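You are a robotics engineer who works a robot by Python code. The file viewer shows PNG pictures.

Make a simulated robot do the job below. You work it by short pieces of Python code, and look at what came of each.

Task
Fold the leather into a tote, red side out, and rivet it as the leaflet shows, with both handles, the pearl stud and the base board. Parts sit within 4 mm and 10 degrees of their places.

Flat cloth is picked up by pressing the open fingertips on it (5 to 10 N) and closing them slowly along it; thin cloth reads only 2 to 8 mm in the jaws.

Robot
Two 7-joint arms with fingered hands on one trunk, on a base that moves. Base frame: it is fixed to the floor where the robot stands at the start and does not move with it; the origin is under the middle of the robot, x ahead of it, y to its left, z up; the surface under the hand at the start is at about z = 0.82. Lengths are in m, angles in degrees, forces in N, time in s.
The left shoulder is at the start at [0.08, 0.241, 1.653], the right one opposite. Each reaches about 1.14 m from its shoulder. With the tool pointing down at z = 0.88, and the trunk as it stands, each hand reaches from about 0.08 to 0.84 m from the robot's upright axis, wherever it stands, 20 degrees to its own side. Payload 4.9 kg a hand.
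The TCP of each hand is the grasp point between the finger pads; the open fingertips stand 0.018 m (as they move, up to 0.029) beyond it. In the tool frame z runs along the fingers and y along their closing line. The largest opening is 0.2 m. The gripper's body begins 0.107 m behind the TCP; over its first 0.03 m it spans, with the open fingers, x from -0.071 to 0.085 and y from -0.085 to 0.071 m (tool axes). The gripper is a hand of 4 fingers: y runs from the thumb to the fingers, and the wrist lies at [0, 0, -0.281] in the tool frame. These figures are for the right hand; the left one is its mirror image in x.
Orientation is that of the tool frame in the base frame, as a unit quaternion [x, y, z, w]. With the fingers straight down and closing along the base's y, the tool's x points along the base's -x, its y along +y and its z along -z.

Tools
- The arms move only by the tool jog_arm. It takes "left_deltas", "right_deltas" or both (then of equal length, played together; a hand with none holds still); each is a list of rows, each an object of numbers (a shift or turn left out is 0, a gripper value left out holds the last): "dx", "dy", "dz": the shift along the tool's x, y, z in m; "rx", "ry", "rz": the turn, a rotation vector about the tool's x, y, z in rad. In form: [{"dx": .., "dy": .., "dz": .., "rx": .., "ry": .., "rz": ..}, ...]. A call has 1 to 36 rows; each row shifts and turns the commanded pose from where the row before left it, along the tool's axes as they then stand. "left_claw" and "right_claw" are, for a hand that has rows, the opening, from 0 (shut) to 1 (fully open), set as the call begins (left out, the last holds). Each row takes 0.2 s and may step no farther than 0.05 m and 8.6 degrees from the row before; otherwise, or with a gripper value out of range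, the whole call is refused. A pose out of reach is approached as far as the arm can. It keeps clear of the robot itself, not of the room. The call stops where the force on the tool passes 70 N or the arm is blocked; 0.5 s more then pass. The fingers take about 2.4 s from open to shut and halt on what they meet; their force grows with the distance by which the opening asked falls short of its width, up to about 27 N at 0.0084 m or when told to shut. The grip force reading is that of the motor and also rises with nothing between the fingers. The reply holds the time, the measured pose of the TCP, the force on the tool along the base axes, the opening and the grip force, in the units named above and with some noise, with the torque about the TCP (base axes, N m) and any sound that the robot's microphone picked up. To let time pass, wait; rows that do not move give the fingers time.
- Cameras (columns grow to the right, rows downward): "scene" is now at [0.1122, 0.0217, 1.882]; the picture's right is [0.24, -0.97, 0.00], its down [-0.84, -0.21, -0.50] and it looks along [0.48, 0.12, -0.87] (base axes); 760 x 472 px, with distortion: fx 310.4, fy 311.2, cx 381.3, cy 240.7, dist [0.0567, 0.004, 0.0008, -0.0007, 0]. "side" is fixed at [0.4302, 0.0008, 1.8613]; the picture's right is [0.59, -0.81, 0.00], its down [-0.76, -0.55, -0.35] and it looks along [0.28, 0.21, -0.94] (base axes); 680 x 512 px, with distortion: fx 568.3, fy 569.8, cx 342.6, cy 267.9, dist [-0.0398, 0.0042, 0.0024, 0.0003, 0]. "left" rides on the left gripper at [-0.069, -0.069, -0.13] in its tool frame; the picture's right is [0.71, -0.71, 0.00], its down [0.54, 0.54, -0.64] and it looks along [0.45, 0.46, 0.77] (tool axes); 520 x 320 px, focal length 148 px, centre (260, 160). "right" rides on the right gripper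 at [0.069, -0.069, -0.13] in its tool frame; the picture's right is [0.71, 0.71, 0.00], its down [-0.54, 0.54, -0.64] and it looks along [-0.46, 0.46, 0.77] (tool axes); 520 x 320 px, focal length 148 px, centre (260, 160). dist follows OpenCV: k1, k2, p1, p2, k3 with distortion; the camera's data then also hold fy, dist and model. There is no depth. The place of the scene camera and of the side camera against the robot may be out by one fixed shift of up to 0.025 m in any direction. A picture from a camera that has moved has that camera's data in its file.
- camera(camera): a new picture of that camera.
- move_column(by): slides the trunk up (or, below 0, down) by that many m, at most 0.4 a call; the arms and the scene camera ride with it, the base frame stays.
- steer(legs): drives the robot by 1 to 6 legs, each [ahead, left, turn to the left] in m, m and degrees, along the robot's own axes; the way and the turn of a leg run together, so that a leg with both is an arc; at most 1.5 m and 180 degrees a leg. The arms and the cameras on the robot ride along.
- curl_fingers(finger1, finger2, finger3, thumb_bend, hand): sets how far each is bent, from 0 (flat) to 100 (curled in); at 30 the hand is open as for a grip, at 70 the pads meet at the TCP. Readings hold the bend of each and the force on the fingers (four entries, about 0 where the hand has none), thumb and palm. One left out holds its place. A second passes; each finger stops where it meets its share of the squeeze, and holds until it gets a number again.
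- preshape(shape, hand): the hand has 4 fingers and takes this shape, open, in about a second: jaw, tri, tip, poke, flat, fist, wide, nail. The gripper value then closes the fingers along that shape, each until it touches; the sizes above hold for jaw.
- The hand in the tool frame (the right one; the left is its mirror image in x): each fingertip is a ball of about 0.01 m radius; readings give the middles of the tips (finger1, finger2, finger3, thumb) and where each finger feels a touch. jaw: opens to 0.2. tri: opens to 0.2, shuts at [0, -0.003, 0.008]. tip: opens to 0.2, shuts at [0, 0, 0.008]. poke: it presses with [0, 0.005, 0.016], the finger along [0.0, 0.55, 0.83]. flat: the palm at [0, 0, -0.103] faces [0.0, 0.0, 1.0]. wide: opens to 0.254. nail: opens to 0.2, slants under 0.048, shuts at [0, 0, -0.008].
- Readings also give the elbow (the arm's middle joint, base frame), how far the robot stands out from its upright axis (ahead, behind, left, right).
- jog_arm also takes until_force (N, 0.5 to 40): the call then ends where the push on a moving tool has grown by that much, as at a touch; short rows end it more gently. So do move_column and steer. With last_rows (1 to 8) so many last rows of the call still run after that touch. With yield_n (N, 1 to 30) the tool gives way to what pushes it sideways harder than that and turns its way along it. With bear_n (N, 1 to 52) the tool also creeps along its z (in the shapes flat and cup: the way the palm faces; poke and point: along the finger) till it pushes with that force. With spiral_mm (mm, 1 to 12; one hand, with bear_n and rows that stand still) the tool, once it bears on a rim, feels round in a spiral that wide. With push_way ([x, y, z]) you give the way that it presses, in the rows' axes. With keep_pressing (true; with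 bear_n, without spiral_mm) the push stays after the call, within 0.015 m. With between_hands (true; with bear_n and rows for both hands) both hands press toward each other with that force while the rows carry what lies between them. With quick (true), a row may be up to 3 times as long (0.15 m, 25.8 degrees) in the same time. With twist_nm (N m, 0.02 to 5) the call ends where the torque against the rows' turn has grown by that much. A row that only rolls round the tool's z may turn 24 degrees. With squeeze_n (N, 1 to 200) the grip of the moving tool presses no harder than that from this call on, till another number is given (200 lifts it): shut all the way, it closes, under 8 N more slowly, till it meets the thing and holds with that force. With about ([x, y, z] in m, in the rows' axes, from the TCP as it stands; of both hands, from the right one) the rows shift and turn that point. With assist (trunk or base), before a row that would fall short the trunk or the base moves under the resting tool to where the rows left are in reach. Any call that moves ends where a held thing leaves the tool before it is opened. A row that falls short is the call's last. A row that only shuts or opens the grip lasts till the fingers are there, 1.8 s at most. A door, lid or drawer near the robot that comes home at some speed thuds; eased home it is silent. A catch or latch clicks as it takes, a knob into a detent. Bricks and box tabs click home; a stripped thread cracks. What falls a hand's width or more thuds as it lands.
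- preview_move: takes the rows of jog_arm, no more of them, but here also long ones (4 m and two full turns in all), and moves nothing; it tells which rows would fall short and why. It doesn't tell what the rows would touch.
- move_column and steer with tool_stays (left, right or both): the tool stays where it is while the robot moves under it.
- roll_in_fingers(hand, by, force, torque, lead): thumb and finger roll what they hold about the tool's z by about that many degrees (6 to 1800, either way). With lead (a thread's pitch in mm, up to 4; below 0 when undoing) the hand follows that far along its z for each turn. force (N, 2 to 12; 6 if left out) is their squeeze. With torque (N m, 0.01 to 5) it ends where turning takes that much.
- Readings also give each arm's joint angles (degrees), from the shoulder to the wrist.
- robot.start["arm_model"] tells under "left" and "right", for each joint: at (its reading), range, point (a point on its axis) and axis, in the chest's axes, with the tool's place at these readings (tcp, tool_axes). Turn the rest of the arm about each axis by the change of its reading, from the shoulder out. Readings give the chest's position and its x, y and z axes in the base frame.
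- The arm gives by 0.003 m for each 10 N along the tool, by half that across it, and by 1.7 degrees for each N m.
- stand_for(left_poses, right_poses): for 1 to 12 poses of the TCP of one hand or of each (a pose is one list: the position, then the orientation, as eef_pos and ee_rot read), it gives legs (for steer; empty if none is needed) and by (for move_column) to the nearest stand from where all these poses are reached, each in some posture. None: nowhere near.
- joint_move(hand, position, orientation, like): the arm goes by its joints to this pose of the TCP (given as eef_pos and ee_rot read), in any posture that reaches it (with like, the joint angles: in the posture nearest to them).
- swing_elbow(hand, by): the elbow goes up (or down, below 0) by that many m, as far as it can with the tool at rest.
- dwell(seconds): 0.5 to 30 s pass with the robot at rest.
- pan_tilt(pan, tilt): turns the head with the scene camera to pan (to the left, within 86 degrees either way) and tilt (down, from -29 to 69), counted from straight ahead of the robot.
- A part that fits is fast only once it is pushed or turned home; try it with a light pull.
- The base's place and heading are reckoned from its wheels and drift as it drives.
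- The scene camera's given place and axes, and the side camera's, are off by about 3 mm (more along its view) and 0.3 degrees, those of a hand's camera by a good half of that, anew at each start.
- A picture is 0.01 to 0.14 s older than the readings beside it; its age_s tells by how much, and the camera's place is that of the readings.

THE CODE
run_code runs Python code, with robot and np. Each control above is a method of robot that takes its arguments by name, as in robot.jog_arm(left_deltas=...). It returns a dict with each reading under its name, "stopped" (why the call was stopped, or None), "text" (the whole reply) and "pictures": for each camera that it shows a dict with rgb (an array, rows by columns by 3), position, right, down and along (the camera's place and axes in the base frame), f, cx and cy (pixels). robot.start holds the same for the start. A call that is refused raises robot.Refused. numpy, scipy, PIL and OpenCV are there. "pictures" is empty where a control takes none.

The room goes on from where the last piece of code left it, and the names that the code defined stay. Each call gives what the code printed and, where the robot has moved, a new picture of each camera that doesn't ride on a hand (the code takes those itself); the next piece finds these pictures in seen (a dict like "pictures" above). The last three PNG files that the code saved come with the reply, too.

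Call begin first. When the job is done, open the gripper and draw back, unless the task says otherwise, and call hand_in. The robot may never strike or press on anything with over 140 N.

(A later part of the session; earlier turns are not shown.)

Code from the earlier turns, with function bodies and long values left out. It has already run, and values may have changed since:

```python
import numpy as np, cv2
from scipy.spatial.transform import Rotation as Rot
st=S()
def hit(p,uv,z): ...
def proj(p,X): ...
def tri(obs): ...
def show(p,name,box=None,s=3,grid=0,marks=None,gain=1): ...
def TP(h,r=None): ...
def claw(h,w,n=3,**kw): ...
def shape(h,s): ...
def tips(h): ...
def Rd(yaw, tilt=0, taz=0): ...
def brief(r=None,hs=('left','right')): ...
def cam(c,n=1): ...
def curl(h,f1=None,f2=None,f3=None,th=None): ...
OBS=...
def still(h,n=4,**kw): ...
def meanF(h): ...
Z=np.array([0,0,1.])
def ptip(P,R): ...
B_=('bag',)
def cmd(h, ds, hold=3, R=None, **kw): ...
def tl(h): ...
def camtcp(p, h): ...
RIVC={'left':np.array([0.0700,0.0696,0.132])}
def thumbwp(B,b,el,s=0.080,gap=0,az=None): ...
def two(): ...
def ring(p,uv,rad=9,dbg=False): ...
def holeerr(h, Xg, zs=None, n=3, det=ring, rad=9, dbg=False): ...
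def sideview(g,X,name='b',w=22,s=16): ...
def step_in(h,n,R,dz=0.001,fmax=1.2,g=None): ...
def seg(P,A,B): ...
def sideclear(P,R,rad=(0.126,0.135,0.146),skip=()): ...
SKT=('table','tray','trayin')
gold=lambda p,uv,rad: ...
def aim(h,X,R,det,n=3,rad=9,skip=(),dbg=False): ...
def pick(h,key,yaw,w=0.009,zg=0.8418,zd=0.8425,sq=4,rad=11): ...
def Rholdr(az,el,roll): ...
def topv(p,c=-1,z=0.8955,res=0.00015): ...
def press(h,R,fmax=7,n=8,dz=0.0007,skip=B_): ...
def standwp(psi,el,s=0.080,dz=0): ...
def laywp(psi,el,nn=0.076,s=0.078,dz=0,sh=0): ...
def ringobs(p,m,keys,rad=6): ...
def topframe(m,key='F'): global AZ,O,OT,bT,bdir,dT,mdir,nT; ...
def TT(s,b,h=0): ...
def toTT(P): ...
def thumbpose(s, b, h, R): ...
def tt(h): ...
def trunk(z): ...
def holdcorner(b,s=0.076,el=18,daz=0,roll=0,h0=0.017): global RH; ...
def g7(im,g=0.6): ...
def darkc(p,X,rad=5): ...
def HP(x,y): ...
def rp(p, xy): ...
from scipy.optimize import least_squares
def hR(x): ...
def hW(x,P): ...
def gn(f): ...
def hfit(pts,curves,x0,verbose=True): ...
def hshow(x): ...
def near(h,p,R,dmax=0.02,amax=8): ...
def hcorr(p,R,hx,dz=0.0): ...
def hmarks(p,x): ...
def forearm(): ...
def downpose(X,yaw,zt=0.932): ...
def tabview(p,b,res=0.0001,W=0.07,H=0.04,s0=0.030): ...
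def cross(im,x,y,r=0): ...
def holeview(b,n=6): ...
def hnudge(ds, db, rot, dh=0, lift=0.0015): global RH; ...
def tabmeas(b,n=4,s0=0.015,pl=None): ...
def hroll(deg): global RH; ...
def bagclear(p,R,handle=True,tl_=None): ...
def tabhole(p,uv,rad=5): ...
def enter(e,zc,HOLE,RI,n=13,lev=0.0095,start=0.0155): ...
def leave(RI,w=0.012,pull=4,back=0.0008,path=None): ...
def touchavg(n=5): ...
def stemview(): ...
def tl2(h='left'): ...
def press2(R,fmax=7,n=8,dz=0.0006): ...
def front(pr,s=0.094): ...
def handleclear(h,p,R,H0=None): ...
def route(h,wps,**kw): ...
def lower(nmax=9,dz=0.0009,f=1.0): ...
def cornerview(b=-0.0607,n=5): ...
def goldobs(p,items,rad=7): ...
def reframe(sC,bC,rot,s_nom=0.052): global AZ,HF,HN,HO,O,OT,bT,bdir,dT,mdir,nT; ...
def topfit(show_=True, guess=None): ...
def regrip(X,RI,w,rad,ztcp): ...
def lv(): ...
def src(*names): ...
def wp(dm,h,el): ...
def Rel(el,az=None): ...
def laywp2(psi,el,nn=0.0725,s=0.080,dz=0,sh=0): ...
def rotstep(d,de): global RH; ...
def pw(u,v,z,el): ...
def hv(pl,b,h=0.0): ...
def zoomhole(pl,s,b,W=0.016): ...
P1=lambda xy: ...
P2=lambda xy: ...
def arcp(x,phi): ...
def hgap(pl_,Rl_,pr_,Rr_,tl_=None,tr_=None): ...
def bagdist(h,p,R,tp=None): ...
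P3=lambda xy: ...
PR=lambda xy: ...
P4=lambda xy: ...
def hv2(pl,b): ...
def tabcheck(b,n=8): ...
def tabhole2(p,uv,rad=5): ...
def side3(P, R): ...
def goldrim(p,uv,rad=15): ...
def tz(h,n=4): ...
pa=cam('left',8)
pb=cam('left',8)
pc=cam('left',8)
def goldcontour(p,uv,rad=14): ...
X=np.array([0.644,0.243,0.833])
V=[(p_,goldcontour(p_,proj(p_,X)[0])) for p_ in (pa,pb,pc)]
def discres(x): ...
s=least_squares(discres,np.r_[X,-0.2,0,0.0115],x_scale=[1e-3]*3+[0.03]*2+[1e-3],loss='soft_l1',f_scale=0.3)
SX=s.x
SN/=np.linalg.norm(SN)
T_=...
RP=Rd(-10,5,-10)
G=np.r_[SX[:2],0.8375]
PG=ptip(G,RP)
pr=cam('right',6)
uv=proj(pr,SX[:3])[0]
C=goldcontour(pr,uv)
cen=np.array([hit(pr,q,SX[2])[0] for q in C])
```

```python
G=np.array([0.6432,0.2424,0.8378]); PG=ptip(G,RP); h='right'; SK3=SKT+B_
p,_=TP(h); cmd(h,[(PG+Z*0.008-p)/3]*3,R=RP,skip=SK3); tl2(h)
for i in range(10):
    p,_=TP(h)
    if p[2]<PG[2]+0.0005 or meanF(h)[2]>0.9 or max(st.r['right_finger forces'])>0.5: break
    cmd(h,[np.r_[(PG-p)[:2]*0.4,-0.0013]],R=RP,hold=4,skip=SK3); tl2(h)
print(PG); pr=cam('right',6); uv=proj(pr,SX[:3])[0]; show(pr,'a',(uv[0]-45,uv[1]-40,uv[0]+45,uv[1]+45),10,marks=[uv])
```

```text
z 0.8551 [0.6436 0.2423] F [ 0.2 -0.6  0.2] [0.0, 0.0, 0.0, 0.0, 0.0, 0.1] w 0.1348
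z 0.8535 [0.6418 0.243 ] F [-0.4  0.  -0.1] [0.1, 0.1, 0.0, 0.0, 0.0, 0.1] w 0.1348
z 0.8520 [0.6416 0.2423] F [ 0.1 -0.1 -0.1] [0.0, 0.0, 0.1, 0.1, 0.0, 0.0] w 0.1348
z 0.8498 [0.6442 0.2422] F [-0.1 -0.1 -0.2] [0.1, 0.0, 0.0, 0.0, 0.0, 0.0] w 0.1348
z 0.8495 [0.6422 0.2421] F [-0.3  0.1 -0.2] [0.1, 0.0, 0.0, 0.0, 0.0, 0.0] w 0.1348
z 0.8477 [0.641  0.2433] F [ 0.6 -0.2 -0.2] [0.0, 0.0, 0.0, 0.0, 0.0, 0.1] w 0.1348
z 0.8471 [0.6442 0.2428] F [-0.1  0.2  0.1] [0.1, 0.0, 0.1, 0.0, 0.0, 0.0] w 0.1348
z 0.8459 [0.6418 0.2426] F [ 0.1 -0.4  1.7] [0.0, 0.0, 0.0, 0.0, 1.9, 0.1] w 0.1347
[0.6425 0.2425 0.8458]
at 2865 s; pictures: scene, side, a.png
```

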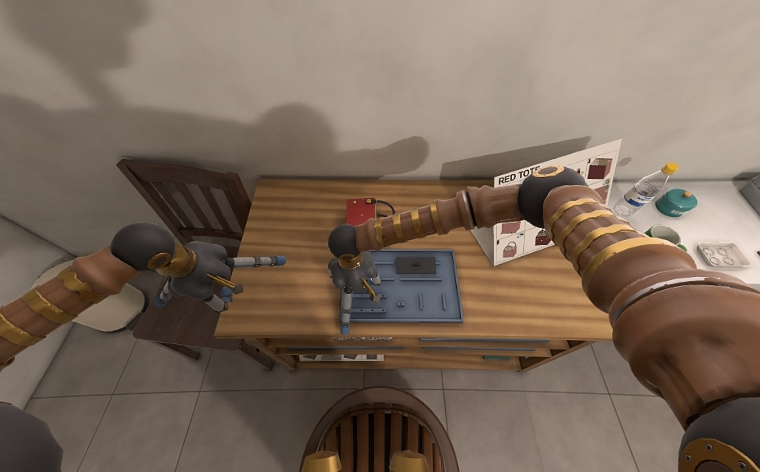

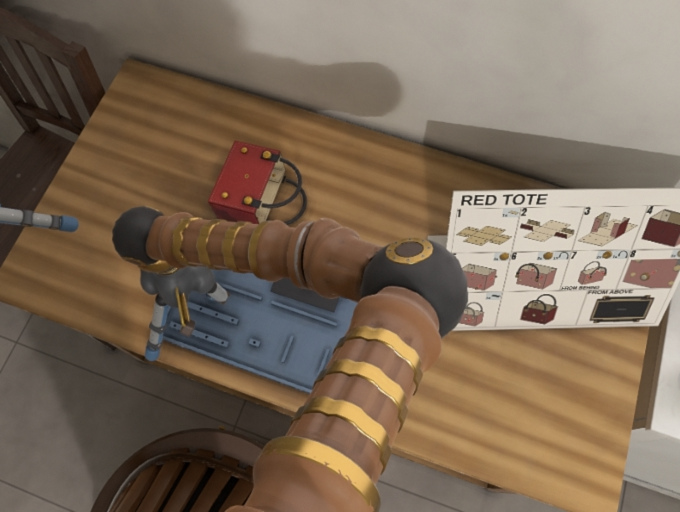

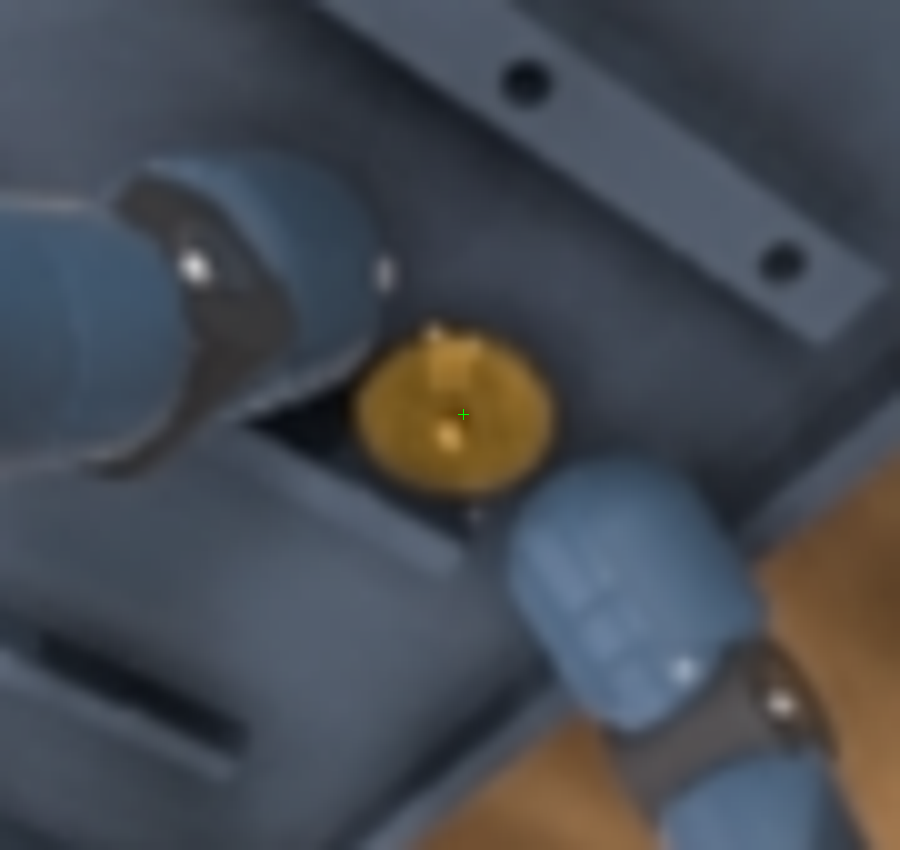

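```python
cmd(h,[(0.0004,0,0.0007)],R=RP,hold=3,skip=SK3,squeeze_n=6); tl2(h); print(st.r['right_bend'])
for i in range(4):
    curl(h,f2=72,th=72); print(st.r['right_bend'],st.r['right_finger forces'],st.r['right_touch'])
    if min(st.r['right_finger forces'][1],st.r['right_finger forces'][4])>3.5: break
print(np.round(tt(h),4)); pr=cam('right',6); uv=proj(pr,SX[:3])[0]; show(pr,'a',(uv[0]-45,uv[1]-40,uv[0]+45,uv[1]+45),10,marks=[uv]); tl2(h)
```

```text
z 0.8462 [0.6417 0.2427] F [-0.4  0.2  0.4] [0.1, 0.1, 0.0, 0.1, 0.1, 0.0] w 0.1347
[0.0, 64.0, 24.0, 64.0]
[0.0, 66.0, 24.0, 67.0] [0.0, 1.5, 0.0, 0.1, 1.1, 0.0] [None, [0.0018, 0.0143, 0.0151], None, [-0.0005, -0.0087, 0.0128]]
[0.0, 66.0, 24.0, 68.0] [0.0, 2.5, 0.0, 0.0, 2.5, 0.0] [None, [-0.0001, 0.0141, 0.0142], None, [-0.0021, -0.0076, 0.0142]]
[0.0, 65.0, 24.0, 69.0] [0.0, 4.0, 0.1, 0.1, 2.8, 0.0] [None, [0.0003, 0.0149, 0.0155], None, [-0.0018, -0.0083, 0.0136]]
[0.0, 65.0, 24.0, 69.0] [0.0, 2.8, 0.0, 0.0, 2.7, 0.1] [None, [-0.0004, 0.014, 0.0158], None, [0.0009, -0.0068, 0.0148]]
[[ 0.1464 -0.0003 -0.0134]
 [ 0.0002  0.0197  0.0099]
 [-0.1185 -0.      0.003 ]
 [ 0.0002 -0.0078  0.006 ]]
z 0.8488 [0.6422 0.2431] F [-0.6 -0.9  5.1] [0.0, 2.8, 0.0, 0.0, 2.7, 0.1] w 0.1327
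at 2870 s; pictures: scene, side, a.png
```

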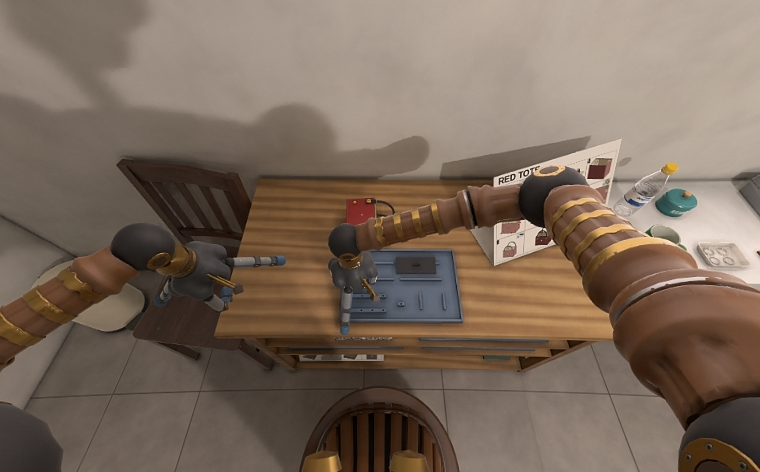

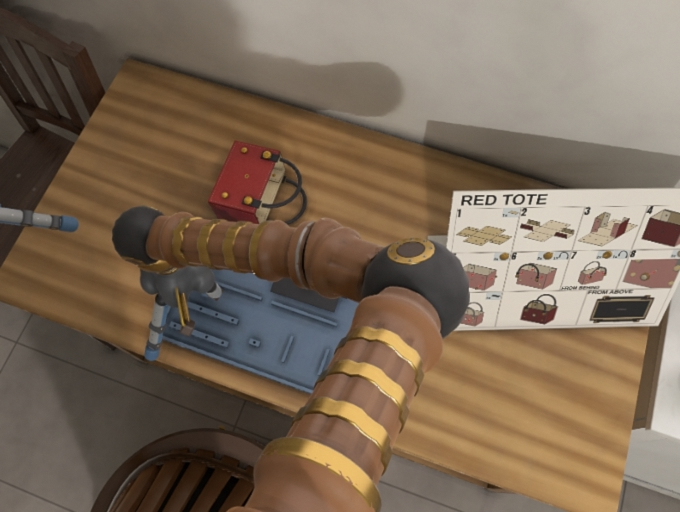

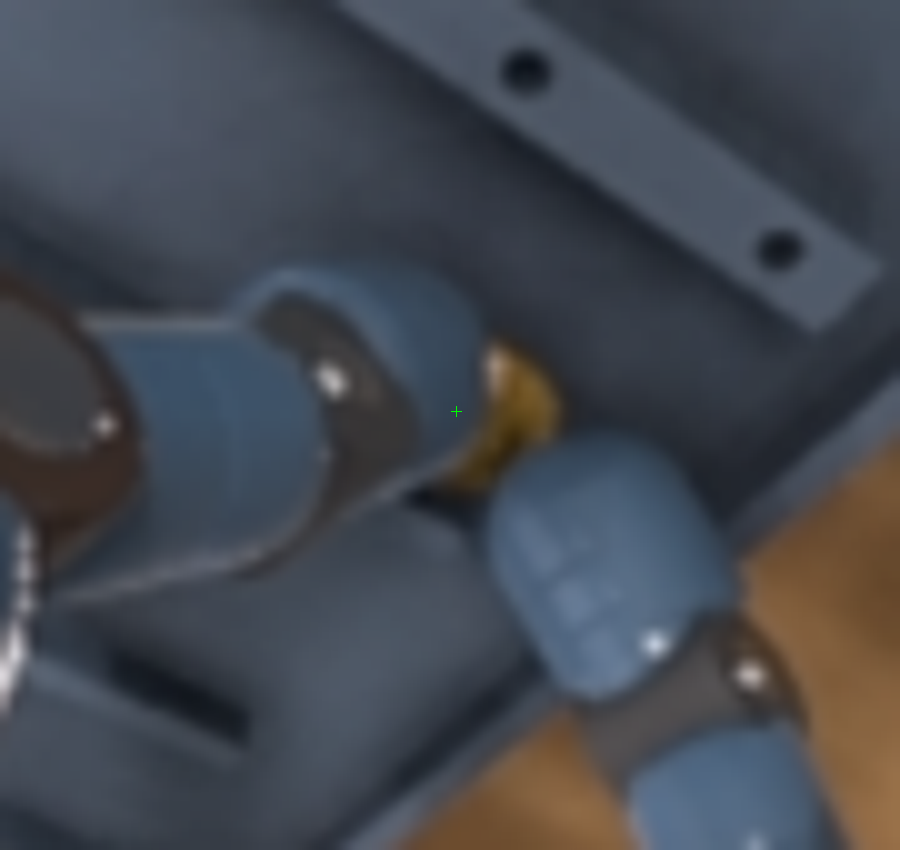

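```python
cmd(h,[(0,0,0.001)],R=RP,hold=4,skip=SK3); tl2(h)
RAILS=[(((0.525,-0.073),(0.525,0.284)),0.003),(((0.525,0.284),(0.765,0.284)),0.003),(((0.765,0.284),(0.765,-0.073)),0.003),(((0.765,-0.073),(0.525,-0.073)),0.003),
 (((0.559,0.150),(0.559,0.263)),0.0055),(((0.603,0.150),(0.603,0.263)),0.0055),(((0.6615,0.127),(0.6615,0.254)),0.0035),(((0.717,0.127),(0.717,0.254)),0.0035),
 (((0.660,-0.025),(0.660,0.10)),0.0035),(((0.563,-0.0255),(0.613,-0.0255)),0.003),(((0.563,0.0445),(0.613,0.0445)),0.003),(((0.578,0.099),(0.578,0.111)),0.0055),
 (((0.69,-0.005),(0.69,0.110)),0.008),(((0.707,-0.005),(0.707,0.110)),0.008),(((0.725,-0.005),(0.725,0.110)),0.008),
 (((0.80,0.10),(0.80,0.27)),0.016),(((0.82,0.10),(0.82,0.27)),0.016)]
def free2(Q): return min(seg(Q,*g)-w for g,w in RAILS)
res=[]
for u in np.arange(0.62,0.646,0.004):
    for v in np.arange(0.08,0.245,0.005):
        for yaw in range(-90,90,5):
            R=Rd(yaw); P=np.array([u,v]); x=R.apply([1,0,0])[:2]; y=R.apply([0,1,0])[:2]
            c1=min(free2(P+s*r*y) for s in(-1,1) for r in (0.018,0.029))-0.0105
            if c1<0.003: continue
            c2=min(free2(P+s*r*x) for s in(-1,1) for r in (0.125,0.135,0.146))-0.0105
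            res.append((round(min(c1,c2),4),round(u,3),round(v,3),yaw))
res.sort(reverse=True); print(res[:25]); print([r for r in res if r[2]>0.18][:10])
```

```text
z 0.8489 [0.6422 0.2432] F [-0.5 -1.   5.7] [0.0, 3.6, 0.0, 0.0, 5.7, 0.1] w 0.1327
[(np.float64(-0.0008), np.float64(0.62), np.float64(0.105), 25), (np.float64(-0.0008), np.float64(0.62), np.float64(0.1), 25), (np.float64(-0.0008), np.float64(0.62), np.float64(0.095), 25), (np.float64(-0.0008), np.float64(0.62), np.float64(0.09), 25), (np.float64(-0.0008), np.float64(0.62), np.float64(0.085), 25), (np.float64(-0.0008), np.float64(0.62), np.float64(0.08), 25), (np.float64(-0.0027), np.float64(0.62), np.float64(0.105), 30), (np.float64(-0.0027), np.float64(0.62), np.float64(0.1), 30), (np.float64(-0.0027), np.float64(0.62), np.float64(0.095), 30), (np.float64(-0.0027), np.float64(0.62), np.float64(0.09), 30), (np.float64(-0.0027), np.float64(0.62), np.float64(0.085), 30), (np.float64(-0.0027), np.float64(0.62), np.float64(0.08), 30), (np.float64(-0.0042), np.float64(0.624), np.float64(0.105), 30), (np.float64(-0.0042), np.float64(0.624), np.float64(0.1), 30), (np.float64(-0.0042), np.float64(0.624), np.float64(0.095), 30), (np.float64(-0.0042), np.float64(0.624), np.float64(0.09), 30), (np.float64(-0.0042), np.float64(0.624), np.float64(0.085), 30), (np.float64(-0.0042), np.float64(0.624), np.float64(0.08), 30), (np.float64(-0.0048), np.float64(0.624), np.float64(0.105), 25), (np.float64(-0.0048), np.float64(0.624), np.float64(0.1), 25), (np.float64(-0.0048), np.float64(0.624), np.float64(0.095), 25), (np.float64(-0.0048), np.float64(0.624), np.float64(0.09), 25), (np.float64(-0.0048), np.float64(0.624), np.float64(0.085), 25), (np.float64(-0.0048), np.float64(0.624), np.float64(0.08), 25), (np.float64(-0.0057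), np.float64(0.62), np.float64(0.105), 20)]
[(np.float64(-0.0085), np.float64(0.624), np.float64(0.235), 0), (np.float64(-0.0085), np.float64(0.624), np.float64(0.23), 0), (np.float64(-0.0085), np.float64(0.624), np.float64(0.225), 0), (np.float64(-0.0085), np.float64(0.624), np.float64(0.22), 0), (np.float64(-0.0085), np.float64(0.624), np.float64(0.215), 0), (np.float64(-0.0085), np.float64(0.624), np.float64(0.21), 0), (np.float64(-0.0085), np.float64(0.624), np.float64(0.205), 0), (np.float64(-0.0085), np.float64(0.624), np.float64(0.2), 0), (np.float64(-0.0085), np.float64(0.624), np.float64(0.195), 0), (np.float64(-0.0085), np.float64(0.624), np.float64(0.19), 0)]
at 2871 s; pictures: scene, side
```

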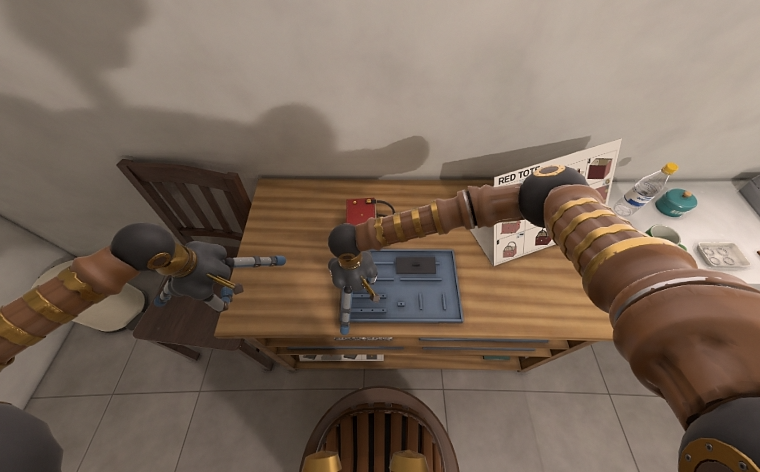

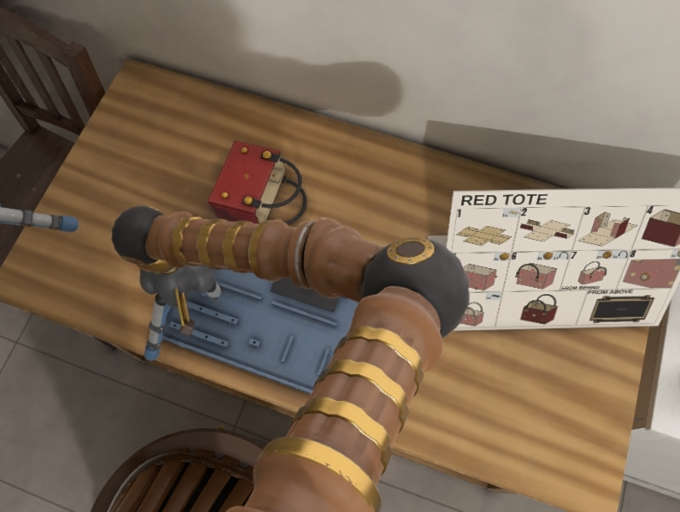

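```python
cmd(h,[(0,0,0.002)]*2,R=RP,hold=2,skip=SK3,squeeze_n=200); tl2(h)
cmd(h,[(0,0,0.004)]*2,R=RP,hold=2,skip=SK3); tl2(h); print(st.r['right_touch'])
pr=cam('right',4); uv=proj(pr,SX[:3])[0]; show(pr,'a',(uv[0]-45,uv[1]-40,uv[0]+45,uv[1]+45),8,marks=[uv])
for w in (0.03,0.02,0.014,0.010,0.006,0.002,0.0,0.03):
    claw('left',w,n=5,squeeze_n=5); print(w,st.r['left_gripper_width'],np.round(tt('left'),4).tolist())
```

```text
z 0.8502 [0.6413 0.243 ] F [-0.1 -0.   1.5] [0.0, 1.8, 0.1, 0.0, 0.7, 0.0] w 0.1327
  >>stopped in row 3 (right hand): the held thing left the tool; the commanded pose is now the measured one
z 0.8554 [0.6427 0.2406] F [-0.7 -0.6 -0.1] [0.0, 0.0, 0.0, 0.0, 0.1, 0.1] w 0.1323
Traceback (most recent call last):
  File "code370", line 3, in <module>
    cmd(h,[(0,0,0.004)]*2,R=RP,hold=2,skip=SK3); tl2(h); print(st.r['right_touch'])
                                                               ~~~~^^^^^^^^^^^^^^^
KeyError: 'right_touch'
at 2873 s; pictures: scene, side
```

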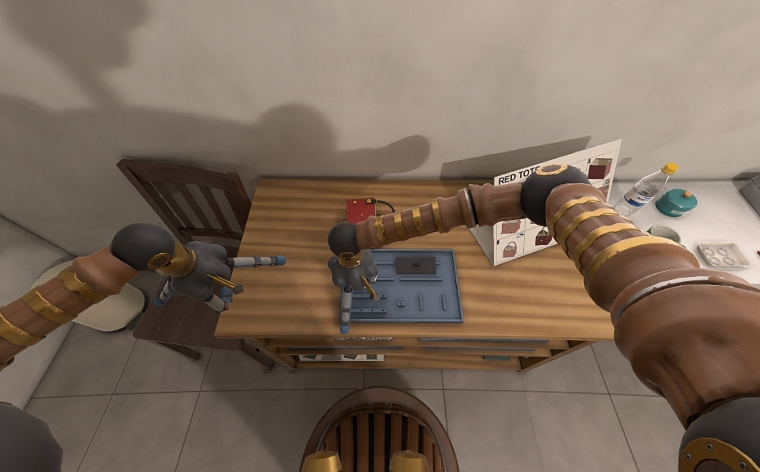

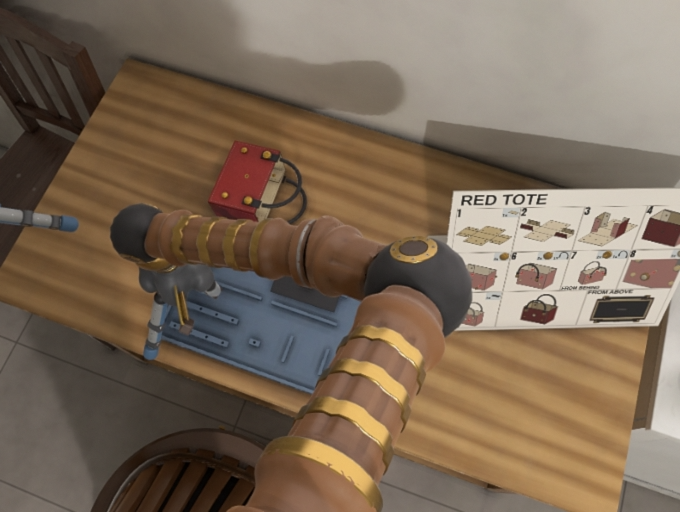

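```python
cmd(h,[(0,0,0.004)]*2,R=RP,hold=2,skip=SK3); curl(h,f2=63,th=63); curl(h,f2=63,th=63); tl2(h)
pr=cam('right',4); uv=proj(pr,SX[:3])[0]; show(pr,'a',(uv[0]-45,uv[1]-40,uv[0]+45,uv[1]+45),8,marks=[uv])
for w in (0.03,0.02,0.014,0.010,0.006,0.002,0.0,0.03):
    claw('left',w,n=5,squeeze_n=5); print(w,st.r['left_gripper_width'],np.round(tt('left'),4).tolist())
```

```text
z 0.8638 [0.6409 0.2422] F [-0.1  0.1 -0. ] [0.0, 0.0, 0.0, 0.0, 0.0, 0.0] w 0.1355
0.03 0.0288 [[-0.1457, 0.0002, -0.013], [-0.0, 0.0242, -0.007], [0.1442, 0.0001, -0.0114], [0.0004, -0.0243, -0.0083]]
0.02 0.0192 [[-0.1457, 0.0002, -0.013], [0.0001, 0.0202, -0.0084], [0.145, 0.0003, -0.0125], [-0.0007, -0.0197, -0.0064]]
0.014 0.0142 [[-0.1457, 0.0002, -0.013], [-0.0005, 0.0173, -0.008], [0.1459, -0.0004, -0.013], [-0.0007, -0.0166, -0.0087]]
0.01 0.0105 [[-0.1429, 0.0003, -0.0108], [-0.0003, 0.0148, -0.0083], [0.1438, 0.0005, -0.0111], [0.0, -0.0142, -0.0084]]
0.006 0.0062 [[-0.146, 0.0004, -0.0137], [0.0004, 0.0126, -0.0078], [0.146, 0.0004, -0.0129], [-0.0003, -0.0125, -0.0079]]
0.002 0.0001 [[-0.1237, 0.0004, 0.0015], [0.0001, 0.0068, -0.0081], [0.123, 0.0005, 0.0029], [-0.0002, -0.0082, -0.0077]]
0.0 0.0001 [[-0.1208, 0.0007, 0.003], [0.0001, 0.0068, -0.0081], [0.1212, -0.0004, 0.0033], [-0.0002, -0.0082, -0.0077]]
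0.03 0.0292 [[-0.1456, 0.0001, -0.0138], [0.0003, 0.0252, -0.0081], [0.1457, 0.0001, -0.0129], [0.0001, -0.0236, -0.0082]]
at 2890 s; pictures: scene, side, a.png
```

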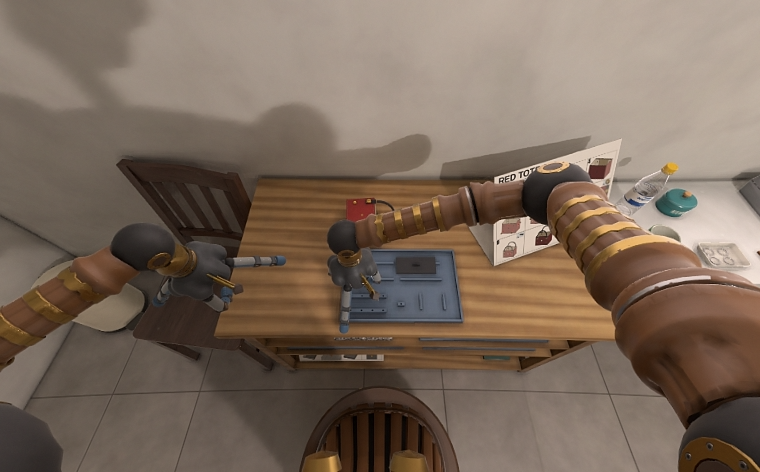

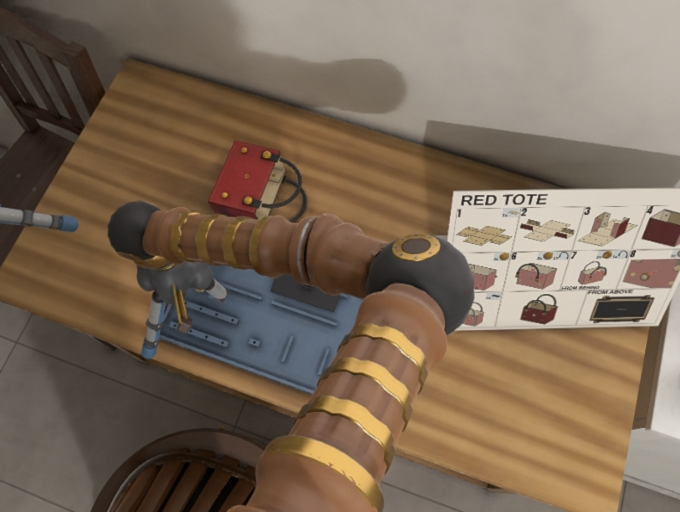

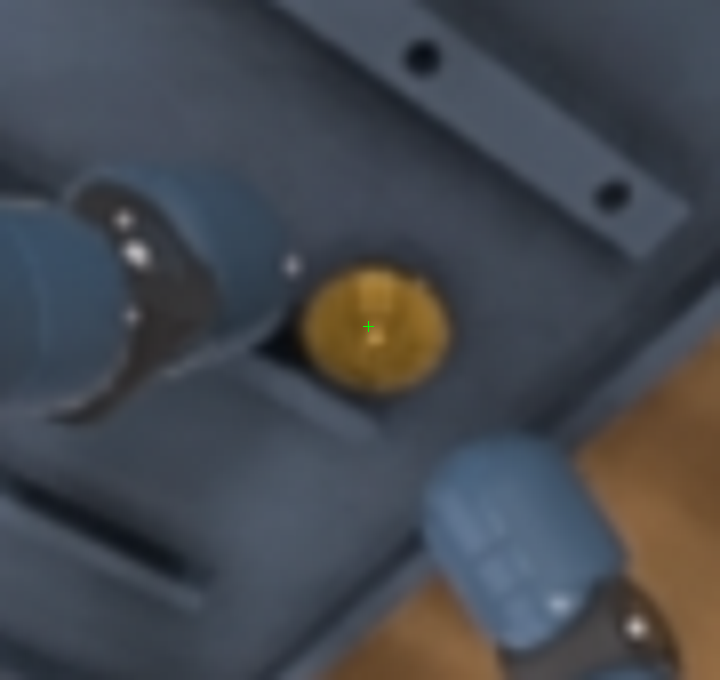

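```python
print(np.round(tips('right'),4), toTT(tips('right')[2]))
cmd(h,[(0,0,0.002)],R=RP,skip=SK3)
for i in range(8):
    cmd(h,[(0.005,0.0001,0)],R=RP,hold=3,skip=SK3); print(toTT(tips('right')[2]),st.r['right_finger forces'],meanF(h).round(1))
    if max(st.r['right_finger forces'])>3: break
cmd(h,[(-0.01,0,0.006)]*4,R=RP,skip=SK3)
ps_=cam('side',3); pr=cam('right',4); show(pr,'a',s=2)
```

```text
[[0.4959 0.2665 0.8647]
 [0.6453 0.2679 0.8555]
 [0.7575 0.2222 0.8707]
 [0.6372 0.2154 0.8557]] [ 0.0506  0.1024 -0.0315]
[ 0.0499  0.0955 -0.0319] [0.1, 0.0, 0.0, 0.1, 0.0, 0.1] [ 0.2 -0.2  0.1]
[ 0.0513  0.0917 -0.0303] [0.0, 0.0, 0.0, 0.0, 0.0, 0.1] [ 0.   0.  -0.4]
[ 0.0512  0.0843 -0.0311] [0.1, 0.0, 0.1, 0.0, 0.1, 0.0] [ 0. -0. -0.]
[ 0.0505  0.0793 -0.0316] [0.0, 0.1, 0.2, 0.0, 0.0, 0.0] [-0.2 -0.  -0.2]
[ 0.0517  0.075  -0.0323] [0.0, 0.0, 0.4, 0.0, 0.0, 0.1] [-0.6  0.3  0.2]
[ 0.0512  0.0707 -0.0311] [0.0, 0.1, 0.0, 0.0, 0.0, 0.0] [ 0.1 -0.1  0.3]
[ 0.0504  0.0653 -0.0314] [0.0, 0.0, 0.1, 0.0, 0.1, 0.1] [-0.1 -0.2 -0.2]
[ 0.0517  0.0602 -0.0309] [0.1, 0.1, 0.1, 0.0, 0.0, 0.0] [-0.2 -0.2  0.3]
at 2900 s; pictures: scene, side, a.png
```

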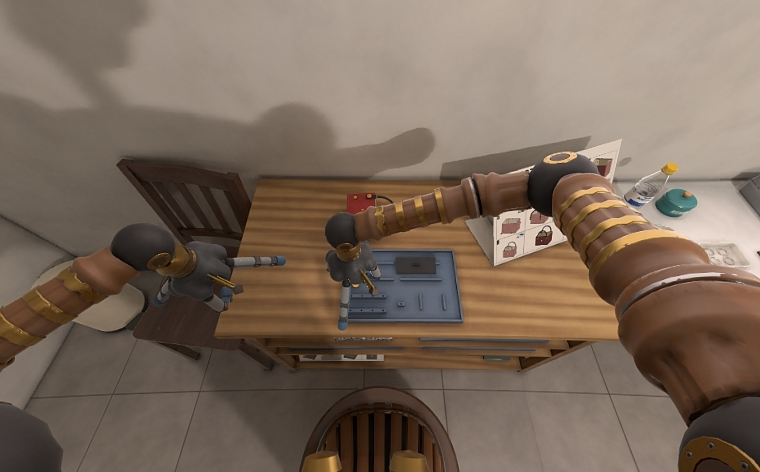

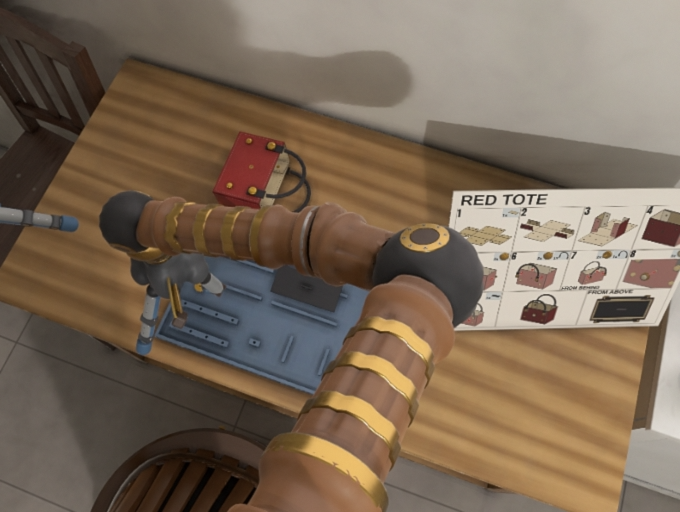

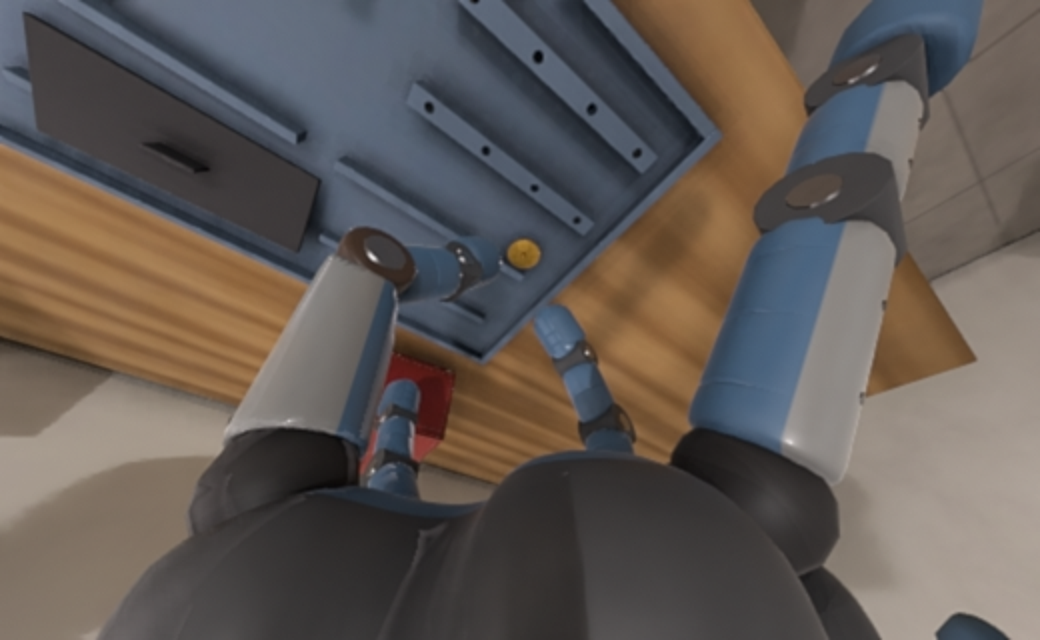

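```python
reframe(0.052,-0.022,0); OBS['bag']=((0.882,0.198,0.866),Rot.identity(),(0.076,0.085,0.048))
RP=Rd(-10); route(h,[((0.635,0.24,0.93),RP)],step=0.02,skip=SK3)
shape(h,'nail'); claw(h,0.026,n=10,squeeze_n=200,skip=SK3); print(np.round(tt(h),4))
G=np.array([0.6432,0.2445,0.8295]); print([(G+RP.apply(t)).round(4) for t in tt(h)],bagdist(h,G,RP),[round(free2((G+RP.apply(t))[:2]),4) for t in tt(h)])
route(h,[(G+[-0.004,0.0,0.05],RP),(G+[-0.004,0.0,0.024],RP)],step=0.012,skip=SK3); tl2(h)
pr=cam('right',6); uv=proj(pr,np.r_[G[:2],0.8325])[0]; C=goldcontour(pr,uv); cen=np.array([hit(pr,q,0.8325)[0] for q in C]); print(cen.min(0),cen.max(0),(cen.min(0)+cen.max(0))/2)
show(pr,'a',(uv[0]-45,uv[1]-35,uv[0]+45,uv[1]+55),9,marks=[uv])
```

```text
[0.8801 0.2779 0.9003] -88.13901906360732
route gap 0.100
[[ 0.1464 -0.0003 -0.0134]
 [-0.0004  0.0233 -0.008 ]
 [-0.1447  0.0003 -0.013 ]
 [ 0.0005 -0.0219 -0.0083]]
[array([0.499 , 0.2696, 0.8429]), array([0.6476, 0.2674, 0.8375]), array([0.7858, 0.2197, 0.8425]), array([0.6389, 0.223 , 0.8378])] (0.0118, [-0.145, 0.0, -0.013]) [np.float64(0.023), np.float64(0.0136), np.float64(-0.0018), np.float64(0.0191)]
route gap 0.096
z 0.8525 [0.6388 0.244 ] F [ 0.2 -0.1 -0.3] [0.0, 0.0, 0.0, 0.1, 0.0, 0.0] w 0.0248
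[0.6343 0.2367 0.8325] [0.6548 0.2566 0.8325] [0.6446 0.2467 0.8325]
at 2910 s; pictures: scene, side, a.png
```

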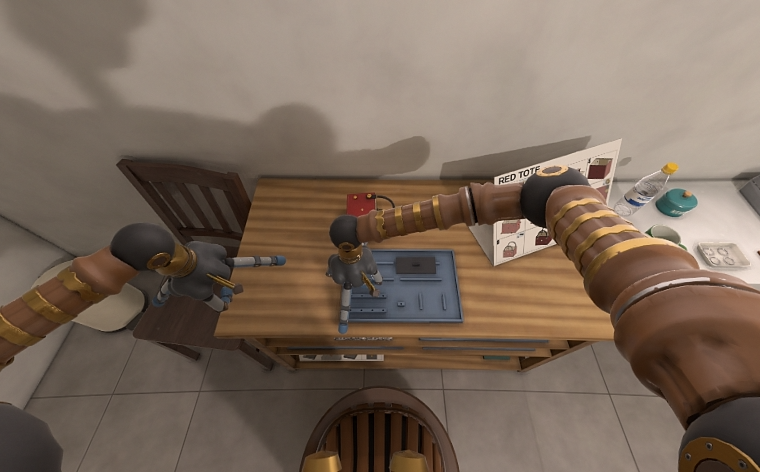

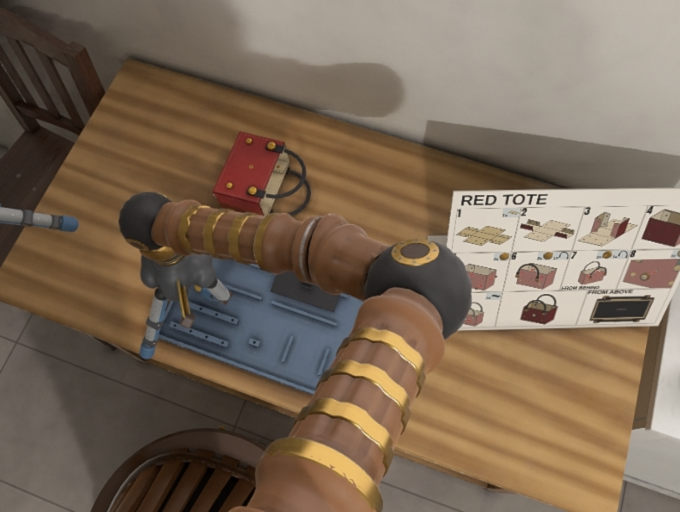

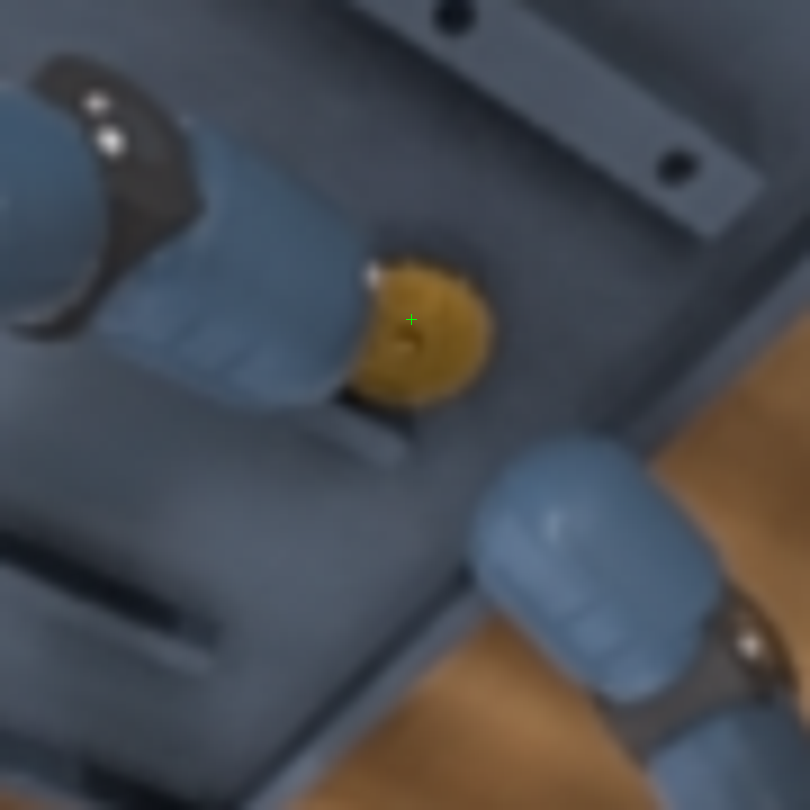

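```python
G=np.array([0.6440,0.2440,0.8295])
p,_=TP(h); cmd(h,[(G+Z*0.008-p)/3]*3,R=RP,skip=SK3); tl2(h)
for i in range(12):
    p,_=TP(h)
    if p[2]<0.8283 or meanF(h)[2]>1.8: break
    cmd(h,[np.r_[(G-p)[:2]*0.4,-0.0011]],R=RP,hold=4,skip=SK3); tl2(h)
print(st.r.get('right_touch')); pr=cam('right',6); uv=proj(pr,np.r_[G[:2],0.8325])[0]; show(pr,'a',(uv[0]-45,uv[1]-40,uv[0]+45,uv[1]+45),9,marks=[uv])
```

```text
z 0.8382 [0.6455 0.244 ] F [ 0.4 -0.5 -0.3] [0.0, 0.1, 0.0, 0.0, 0.0, 0.0] w 0.0248
z 0.8369 [0.6455 0.244 ] F [-0.2  0.   0. ] [0.0, 0.0, 0.0, 0.0, 0.0, 0.0] w 0.0248
z 0.8348 [0.6448 0.2449] F [-0.1  0.   0.1] [0.0, 0.0, 0.0, 0.1, 0.0, 0.1] w 0.0248
z 0.8351 [0.644  0.2442] F [-0.2 -0.1  0. ] [0.0, 0.1, 0.0, 0.1, 0.0, 0.0] w 0.0248
z 0.8321 [0.6435 0.2432] F [ 0.1 -0.2  0.3] [0.0, 0.3, 0.0, 0.0, 0.0, 0.0] w 0.0248
z 0.8320 [0.6436 0.2441] F [-0.1 -0.2  2.3] [0.0, 2.0, 0.0, 0.0, 0.0, 0.0] w 0.0253
[None, [-0.0006, 0.0353, -0.0022], None, None]
at 2917 s; pictures: scene, side, a.png
```

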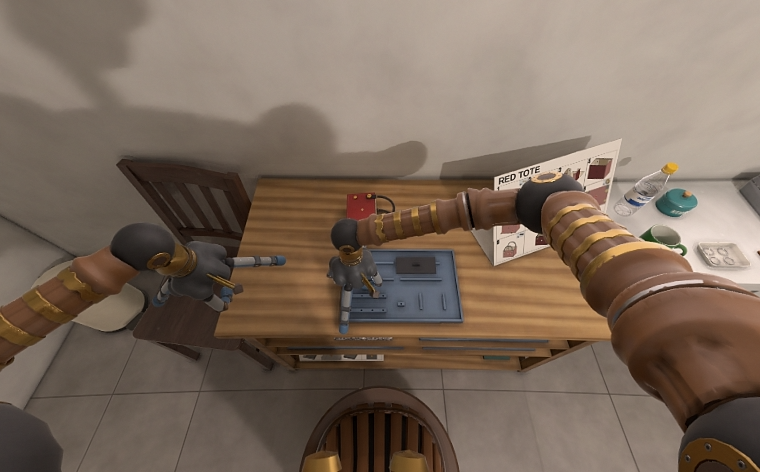

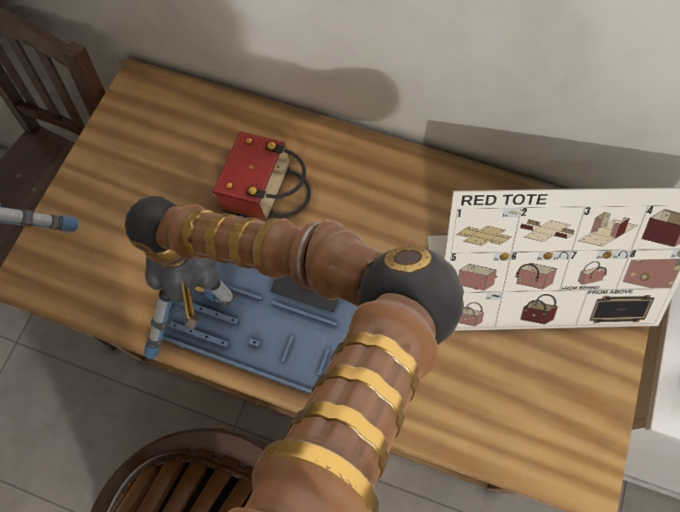

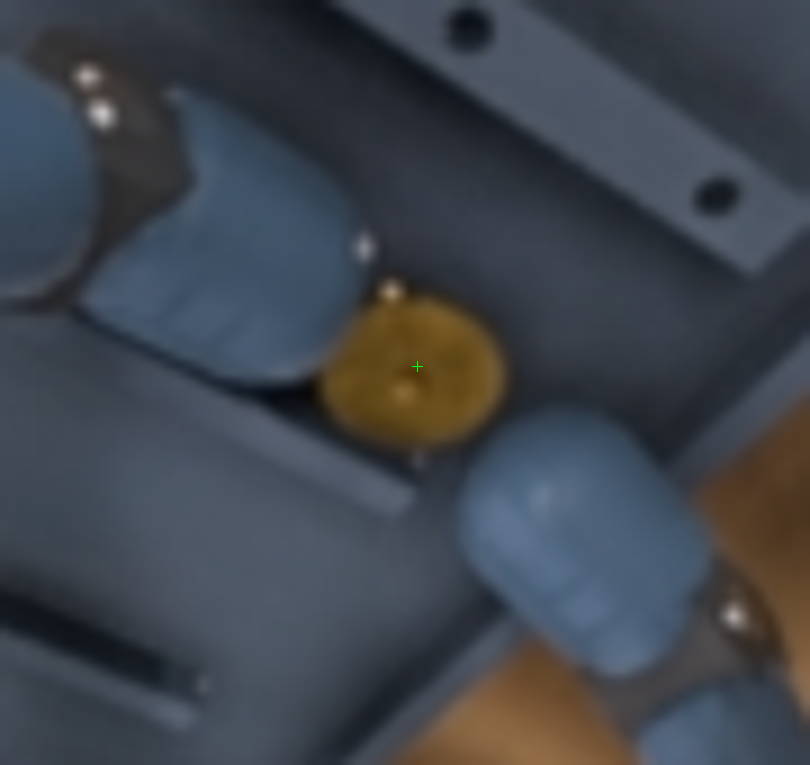

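```python
yv=RP.apply([0,1,0])
cmd(h,[Z*0.0007,-yv*0.002,-yv*0.0015],R=RP,hold=3,skip=SK3); tl2(h); print(st.r.get('right_touch'))
for i in range(6):
    cmd(h,[-yv*0.001-Z*0.0009],R=RP,hold=4,skip=SK3); tl2(h); print(st.r.get('right_touch'))
    if meanF(h)[2]>2.0 or TP(h)[0][2]<0.828: break
pr=cam('right',6); uv=proj(pr,TP(h)[0]+Z*0.003)[0]; show(pr,'a',(uv[0]-45,uv[1]-40,uv[0]+45,uv[1]+45),9,marks=[uv])
```

```text
z 0.8318 [0.6431 0.241 ] F [ 0.1 -0.   0.4] [0.0, 0.0, 0.0, 0.0, 0.1, 0.0] w 0.0251
None
z 0.8314 [0.6431 0.2408] F [0.2 0.3 1. ] [0.1, 0.9, 0.0, 0.0, 0.0, 0.1] w 0.0247
[None, [-0.0006, 0.0387, -0.0025], None, None]
z 0.8313 [0.6428 0.24  ] F [0.  0.  0.4] [0.1, 1.2, 0.1, 0.0, 0.1, 0.1] w 0.0252
[None, [0.0, 0.0365, -0.0027], None, None]
z 0.8305 [0.6436 0.2376] F [0.3 0.3 3.5] [0.0, 3.5, 0.0, 0.1, 0.0, 0.0] w 0.0249
[None, [0.0004, 0.0412, -0.0027], None, None]
at 2922 s; pictures: scene, side, a.png
```

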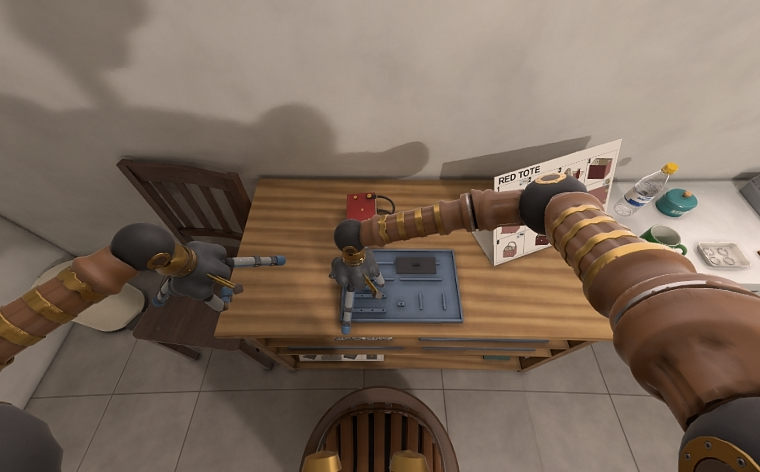

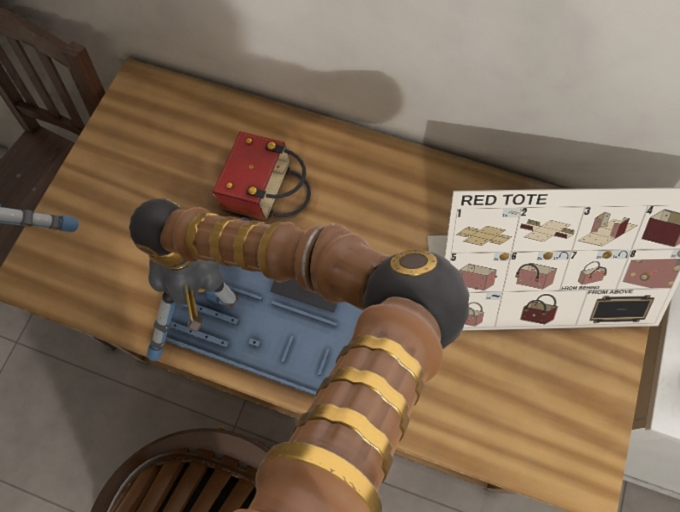

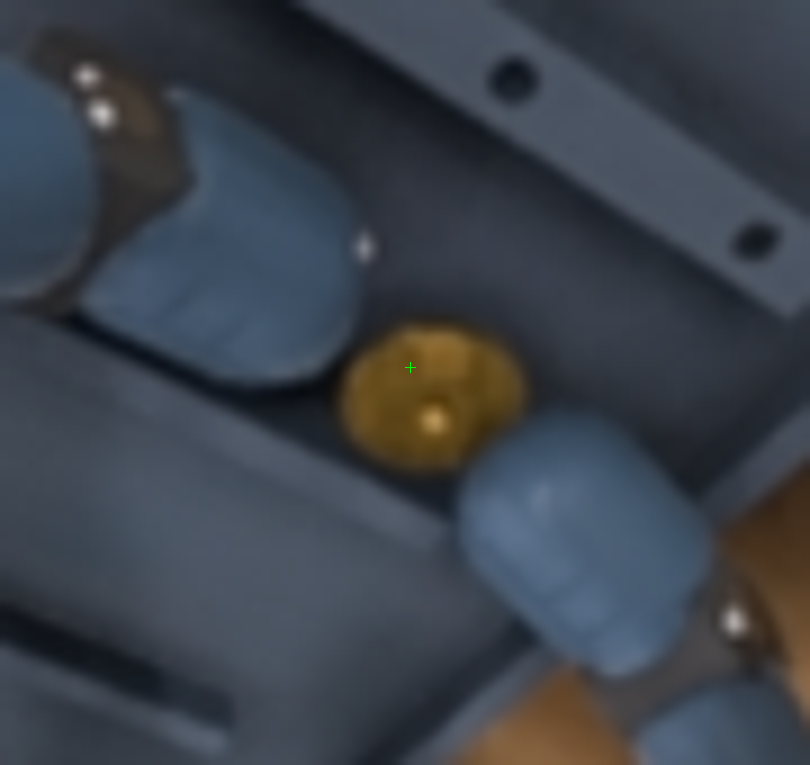

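```python
import inspect
h='right'
still(h,3,skip=SK3); brief(hs='right'); tl(h); print(tt(h).round(4)); print(yv, RP.apply([0,1,0]), RP.apply([1,0,0]))
pr=cam('right',6)
show(pr,'a.png',None,2)
ps=cam('side',6)
print(proj(ps,np.array([0.644,0.243,0.83])))
c=proj(ps,np.array([0.644,0.243,0.83]))
c=np.ravel(c).astype(int)
show(ps,'b.png',(c[0]-120,c[1]-120,c[0]+120,c[1]+120),4)
```

```text
t=2922.2 stopped=None
 right p=[0.6438 0.2375 0.8305] z=[ 0.001  0.006 -1.   ] y=[0.176 0.984 0.006] F=[ 0.7 -0.   4.3] w=0.0249 gf=0.1 ff=[0.0, 3.4, 0.1, 0.1, 0.0, 0.1] J=[  16   63 -116   92   59  -68    9]
z 0.8305 [0.6438 0.2375] F [0.7 0.4 3.5] ff 3.4 0.0 w 0.0249 touch [-0.0001, 0.0391, -0.0031] None
[[ 0.1464 -0.0003 -0.0134]
 [-0.0002  0.0235 -0.0082]
 [-0.1447  0.0003 -0.013 ]
 [ 0.0005 -0.0219 -0.0083]]
[0.1736 0.9848 0.    ] [0.1736 0.9848 0.    ] [-0.9848  0.1736  0.    ]
[[200.4716 286.2831]]
at 2922 s; pictures: scene, side, a.png.png, b.png.png
```

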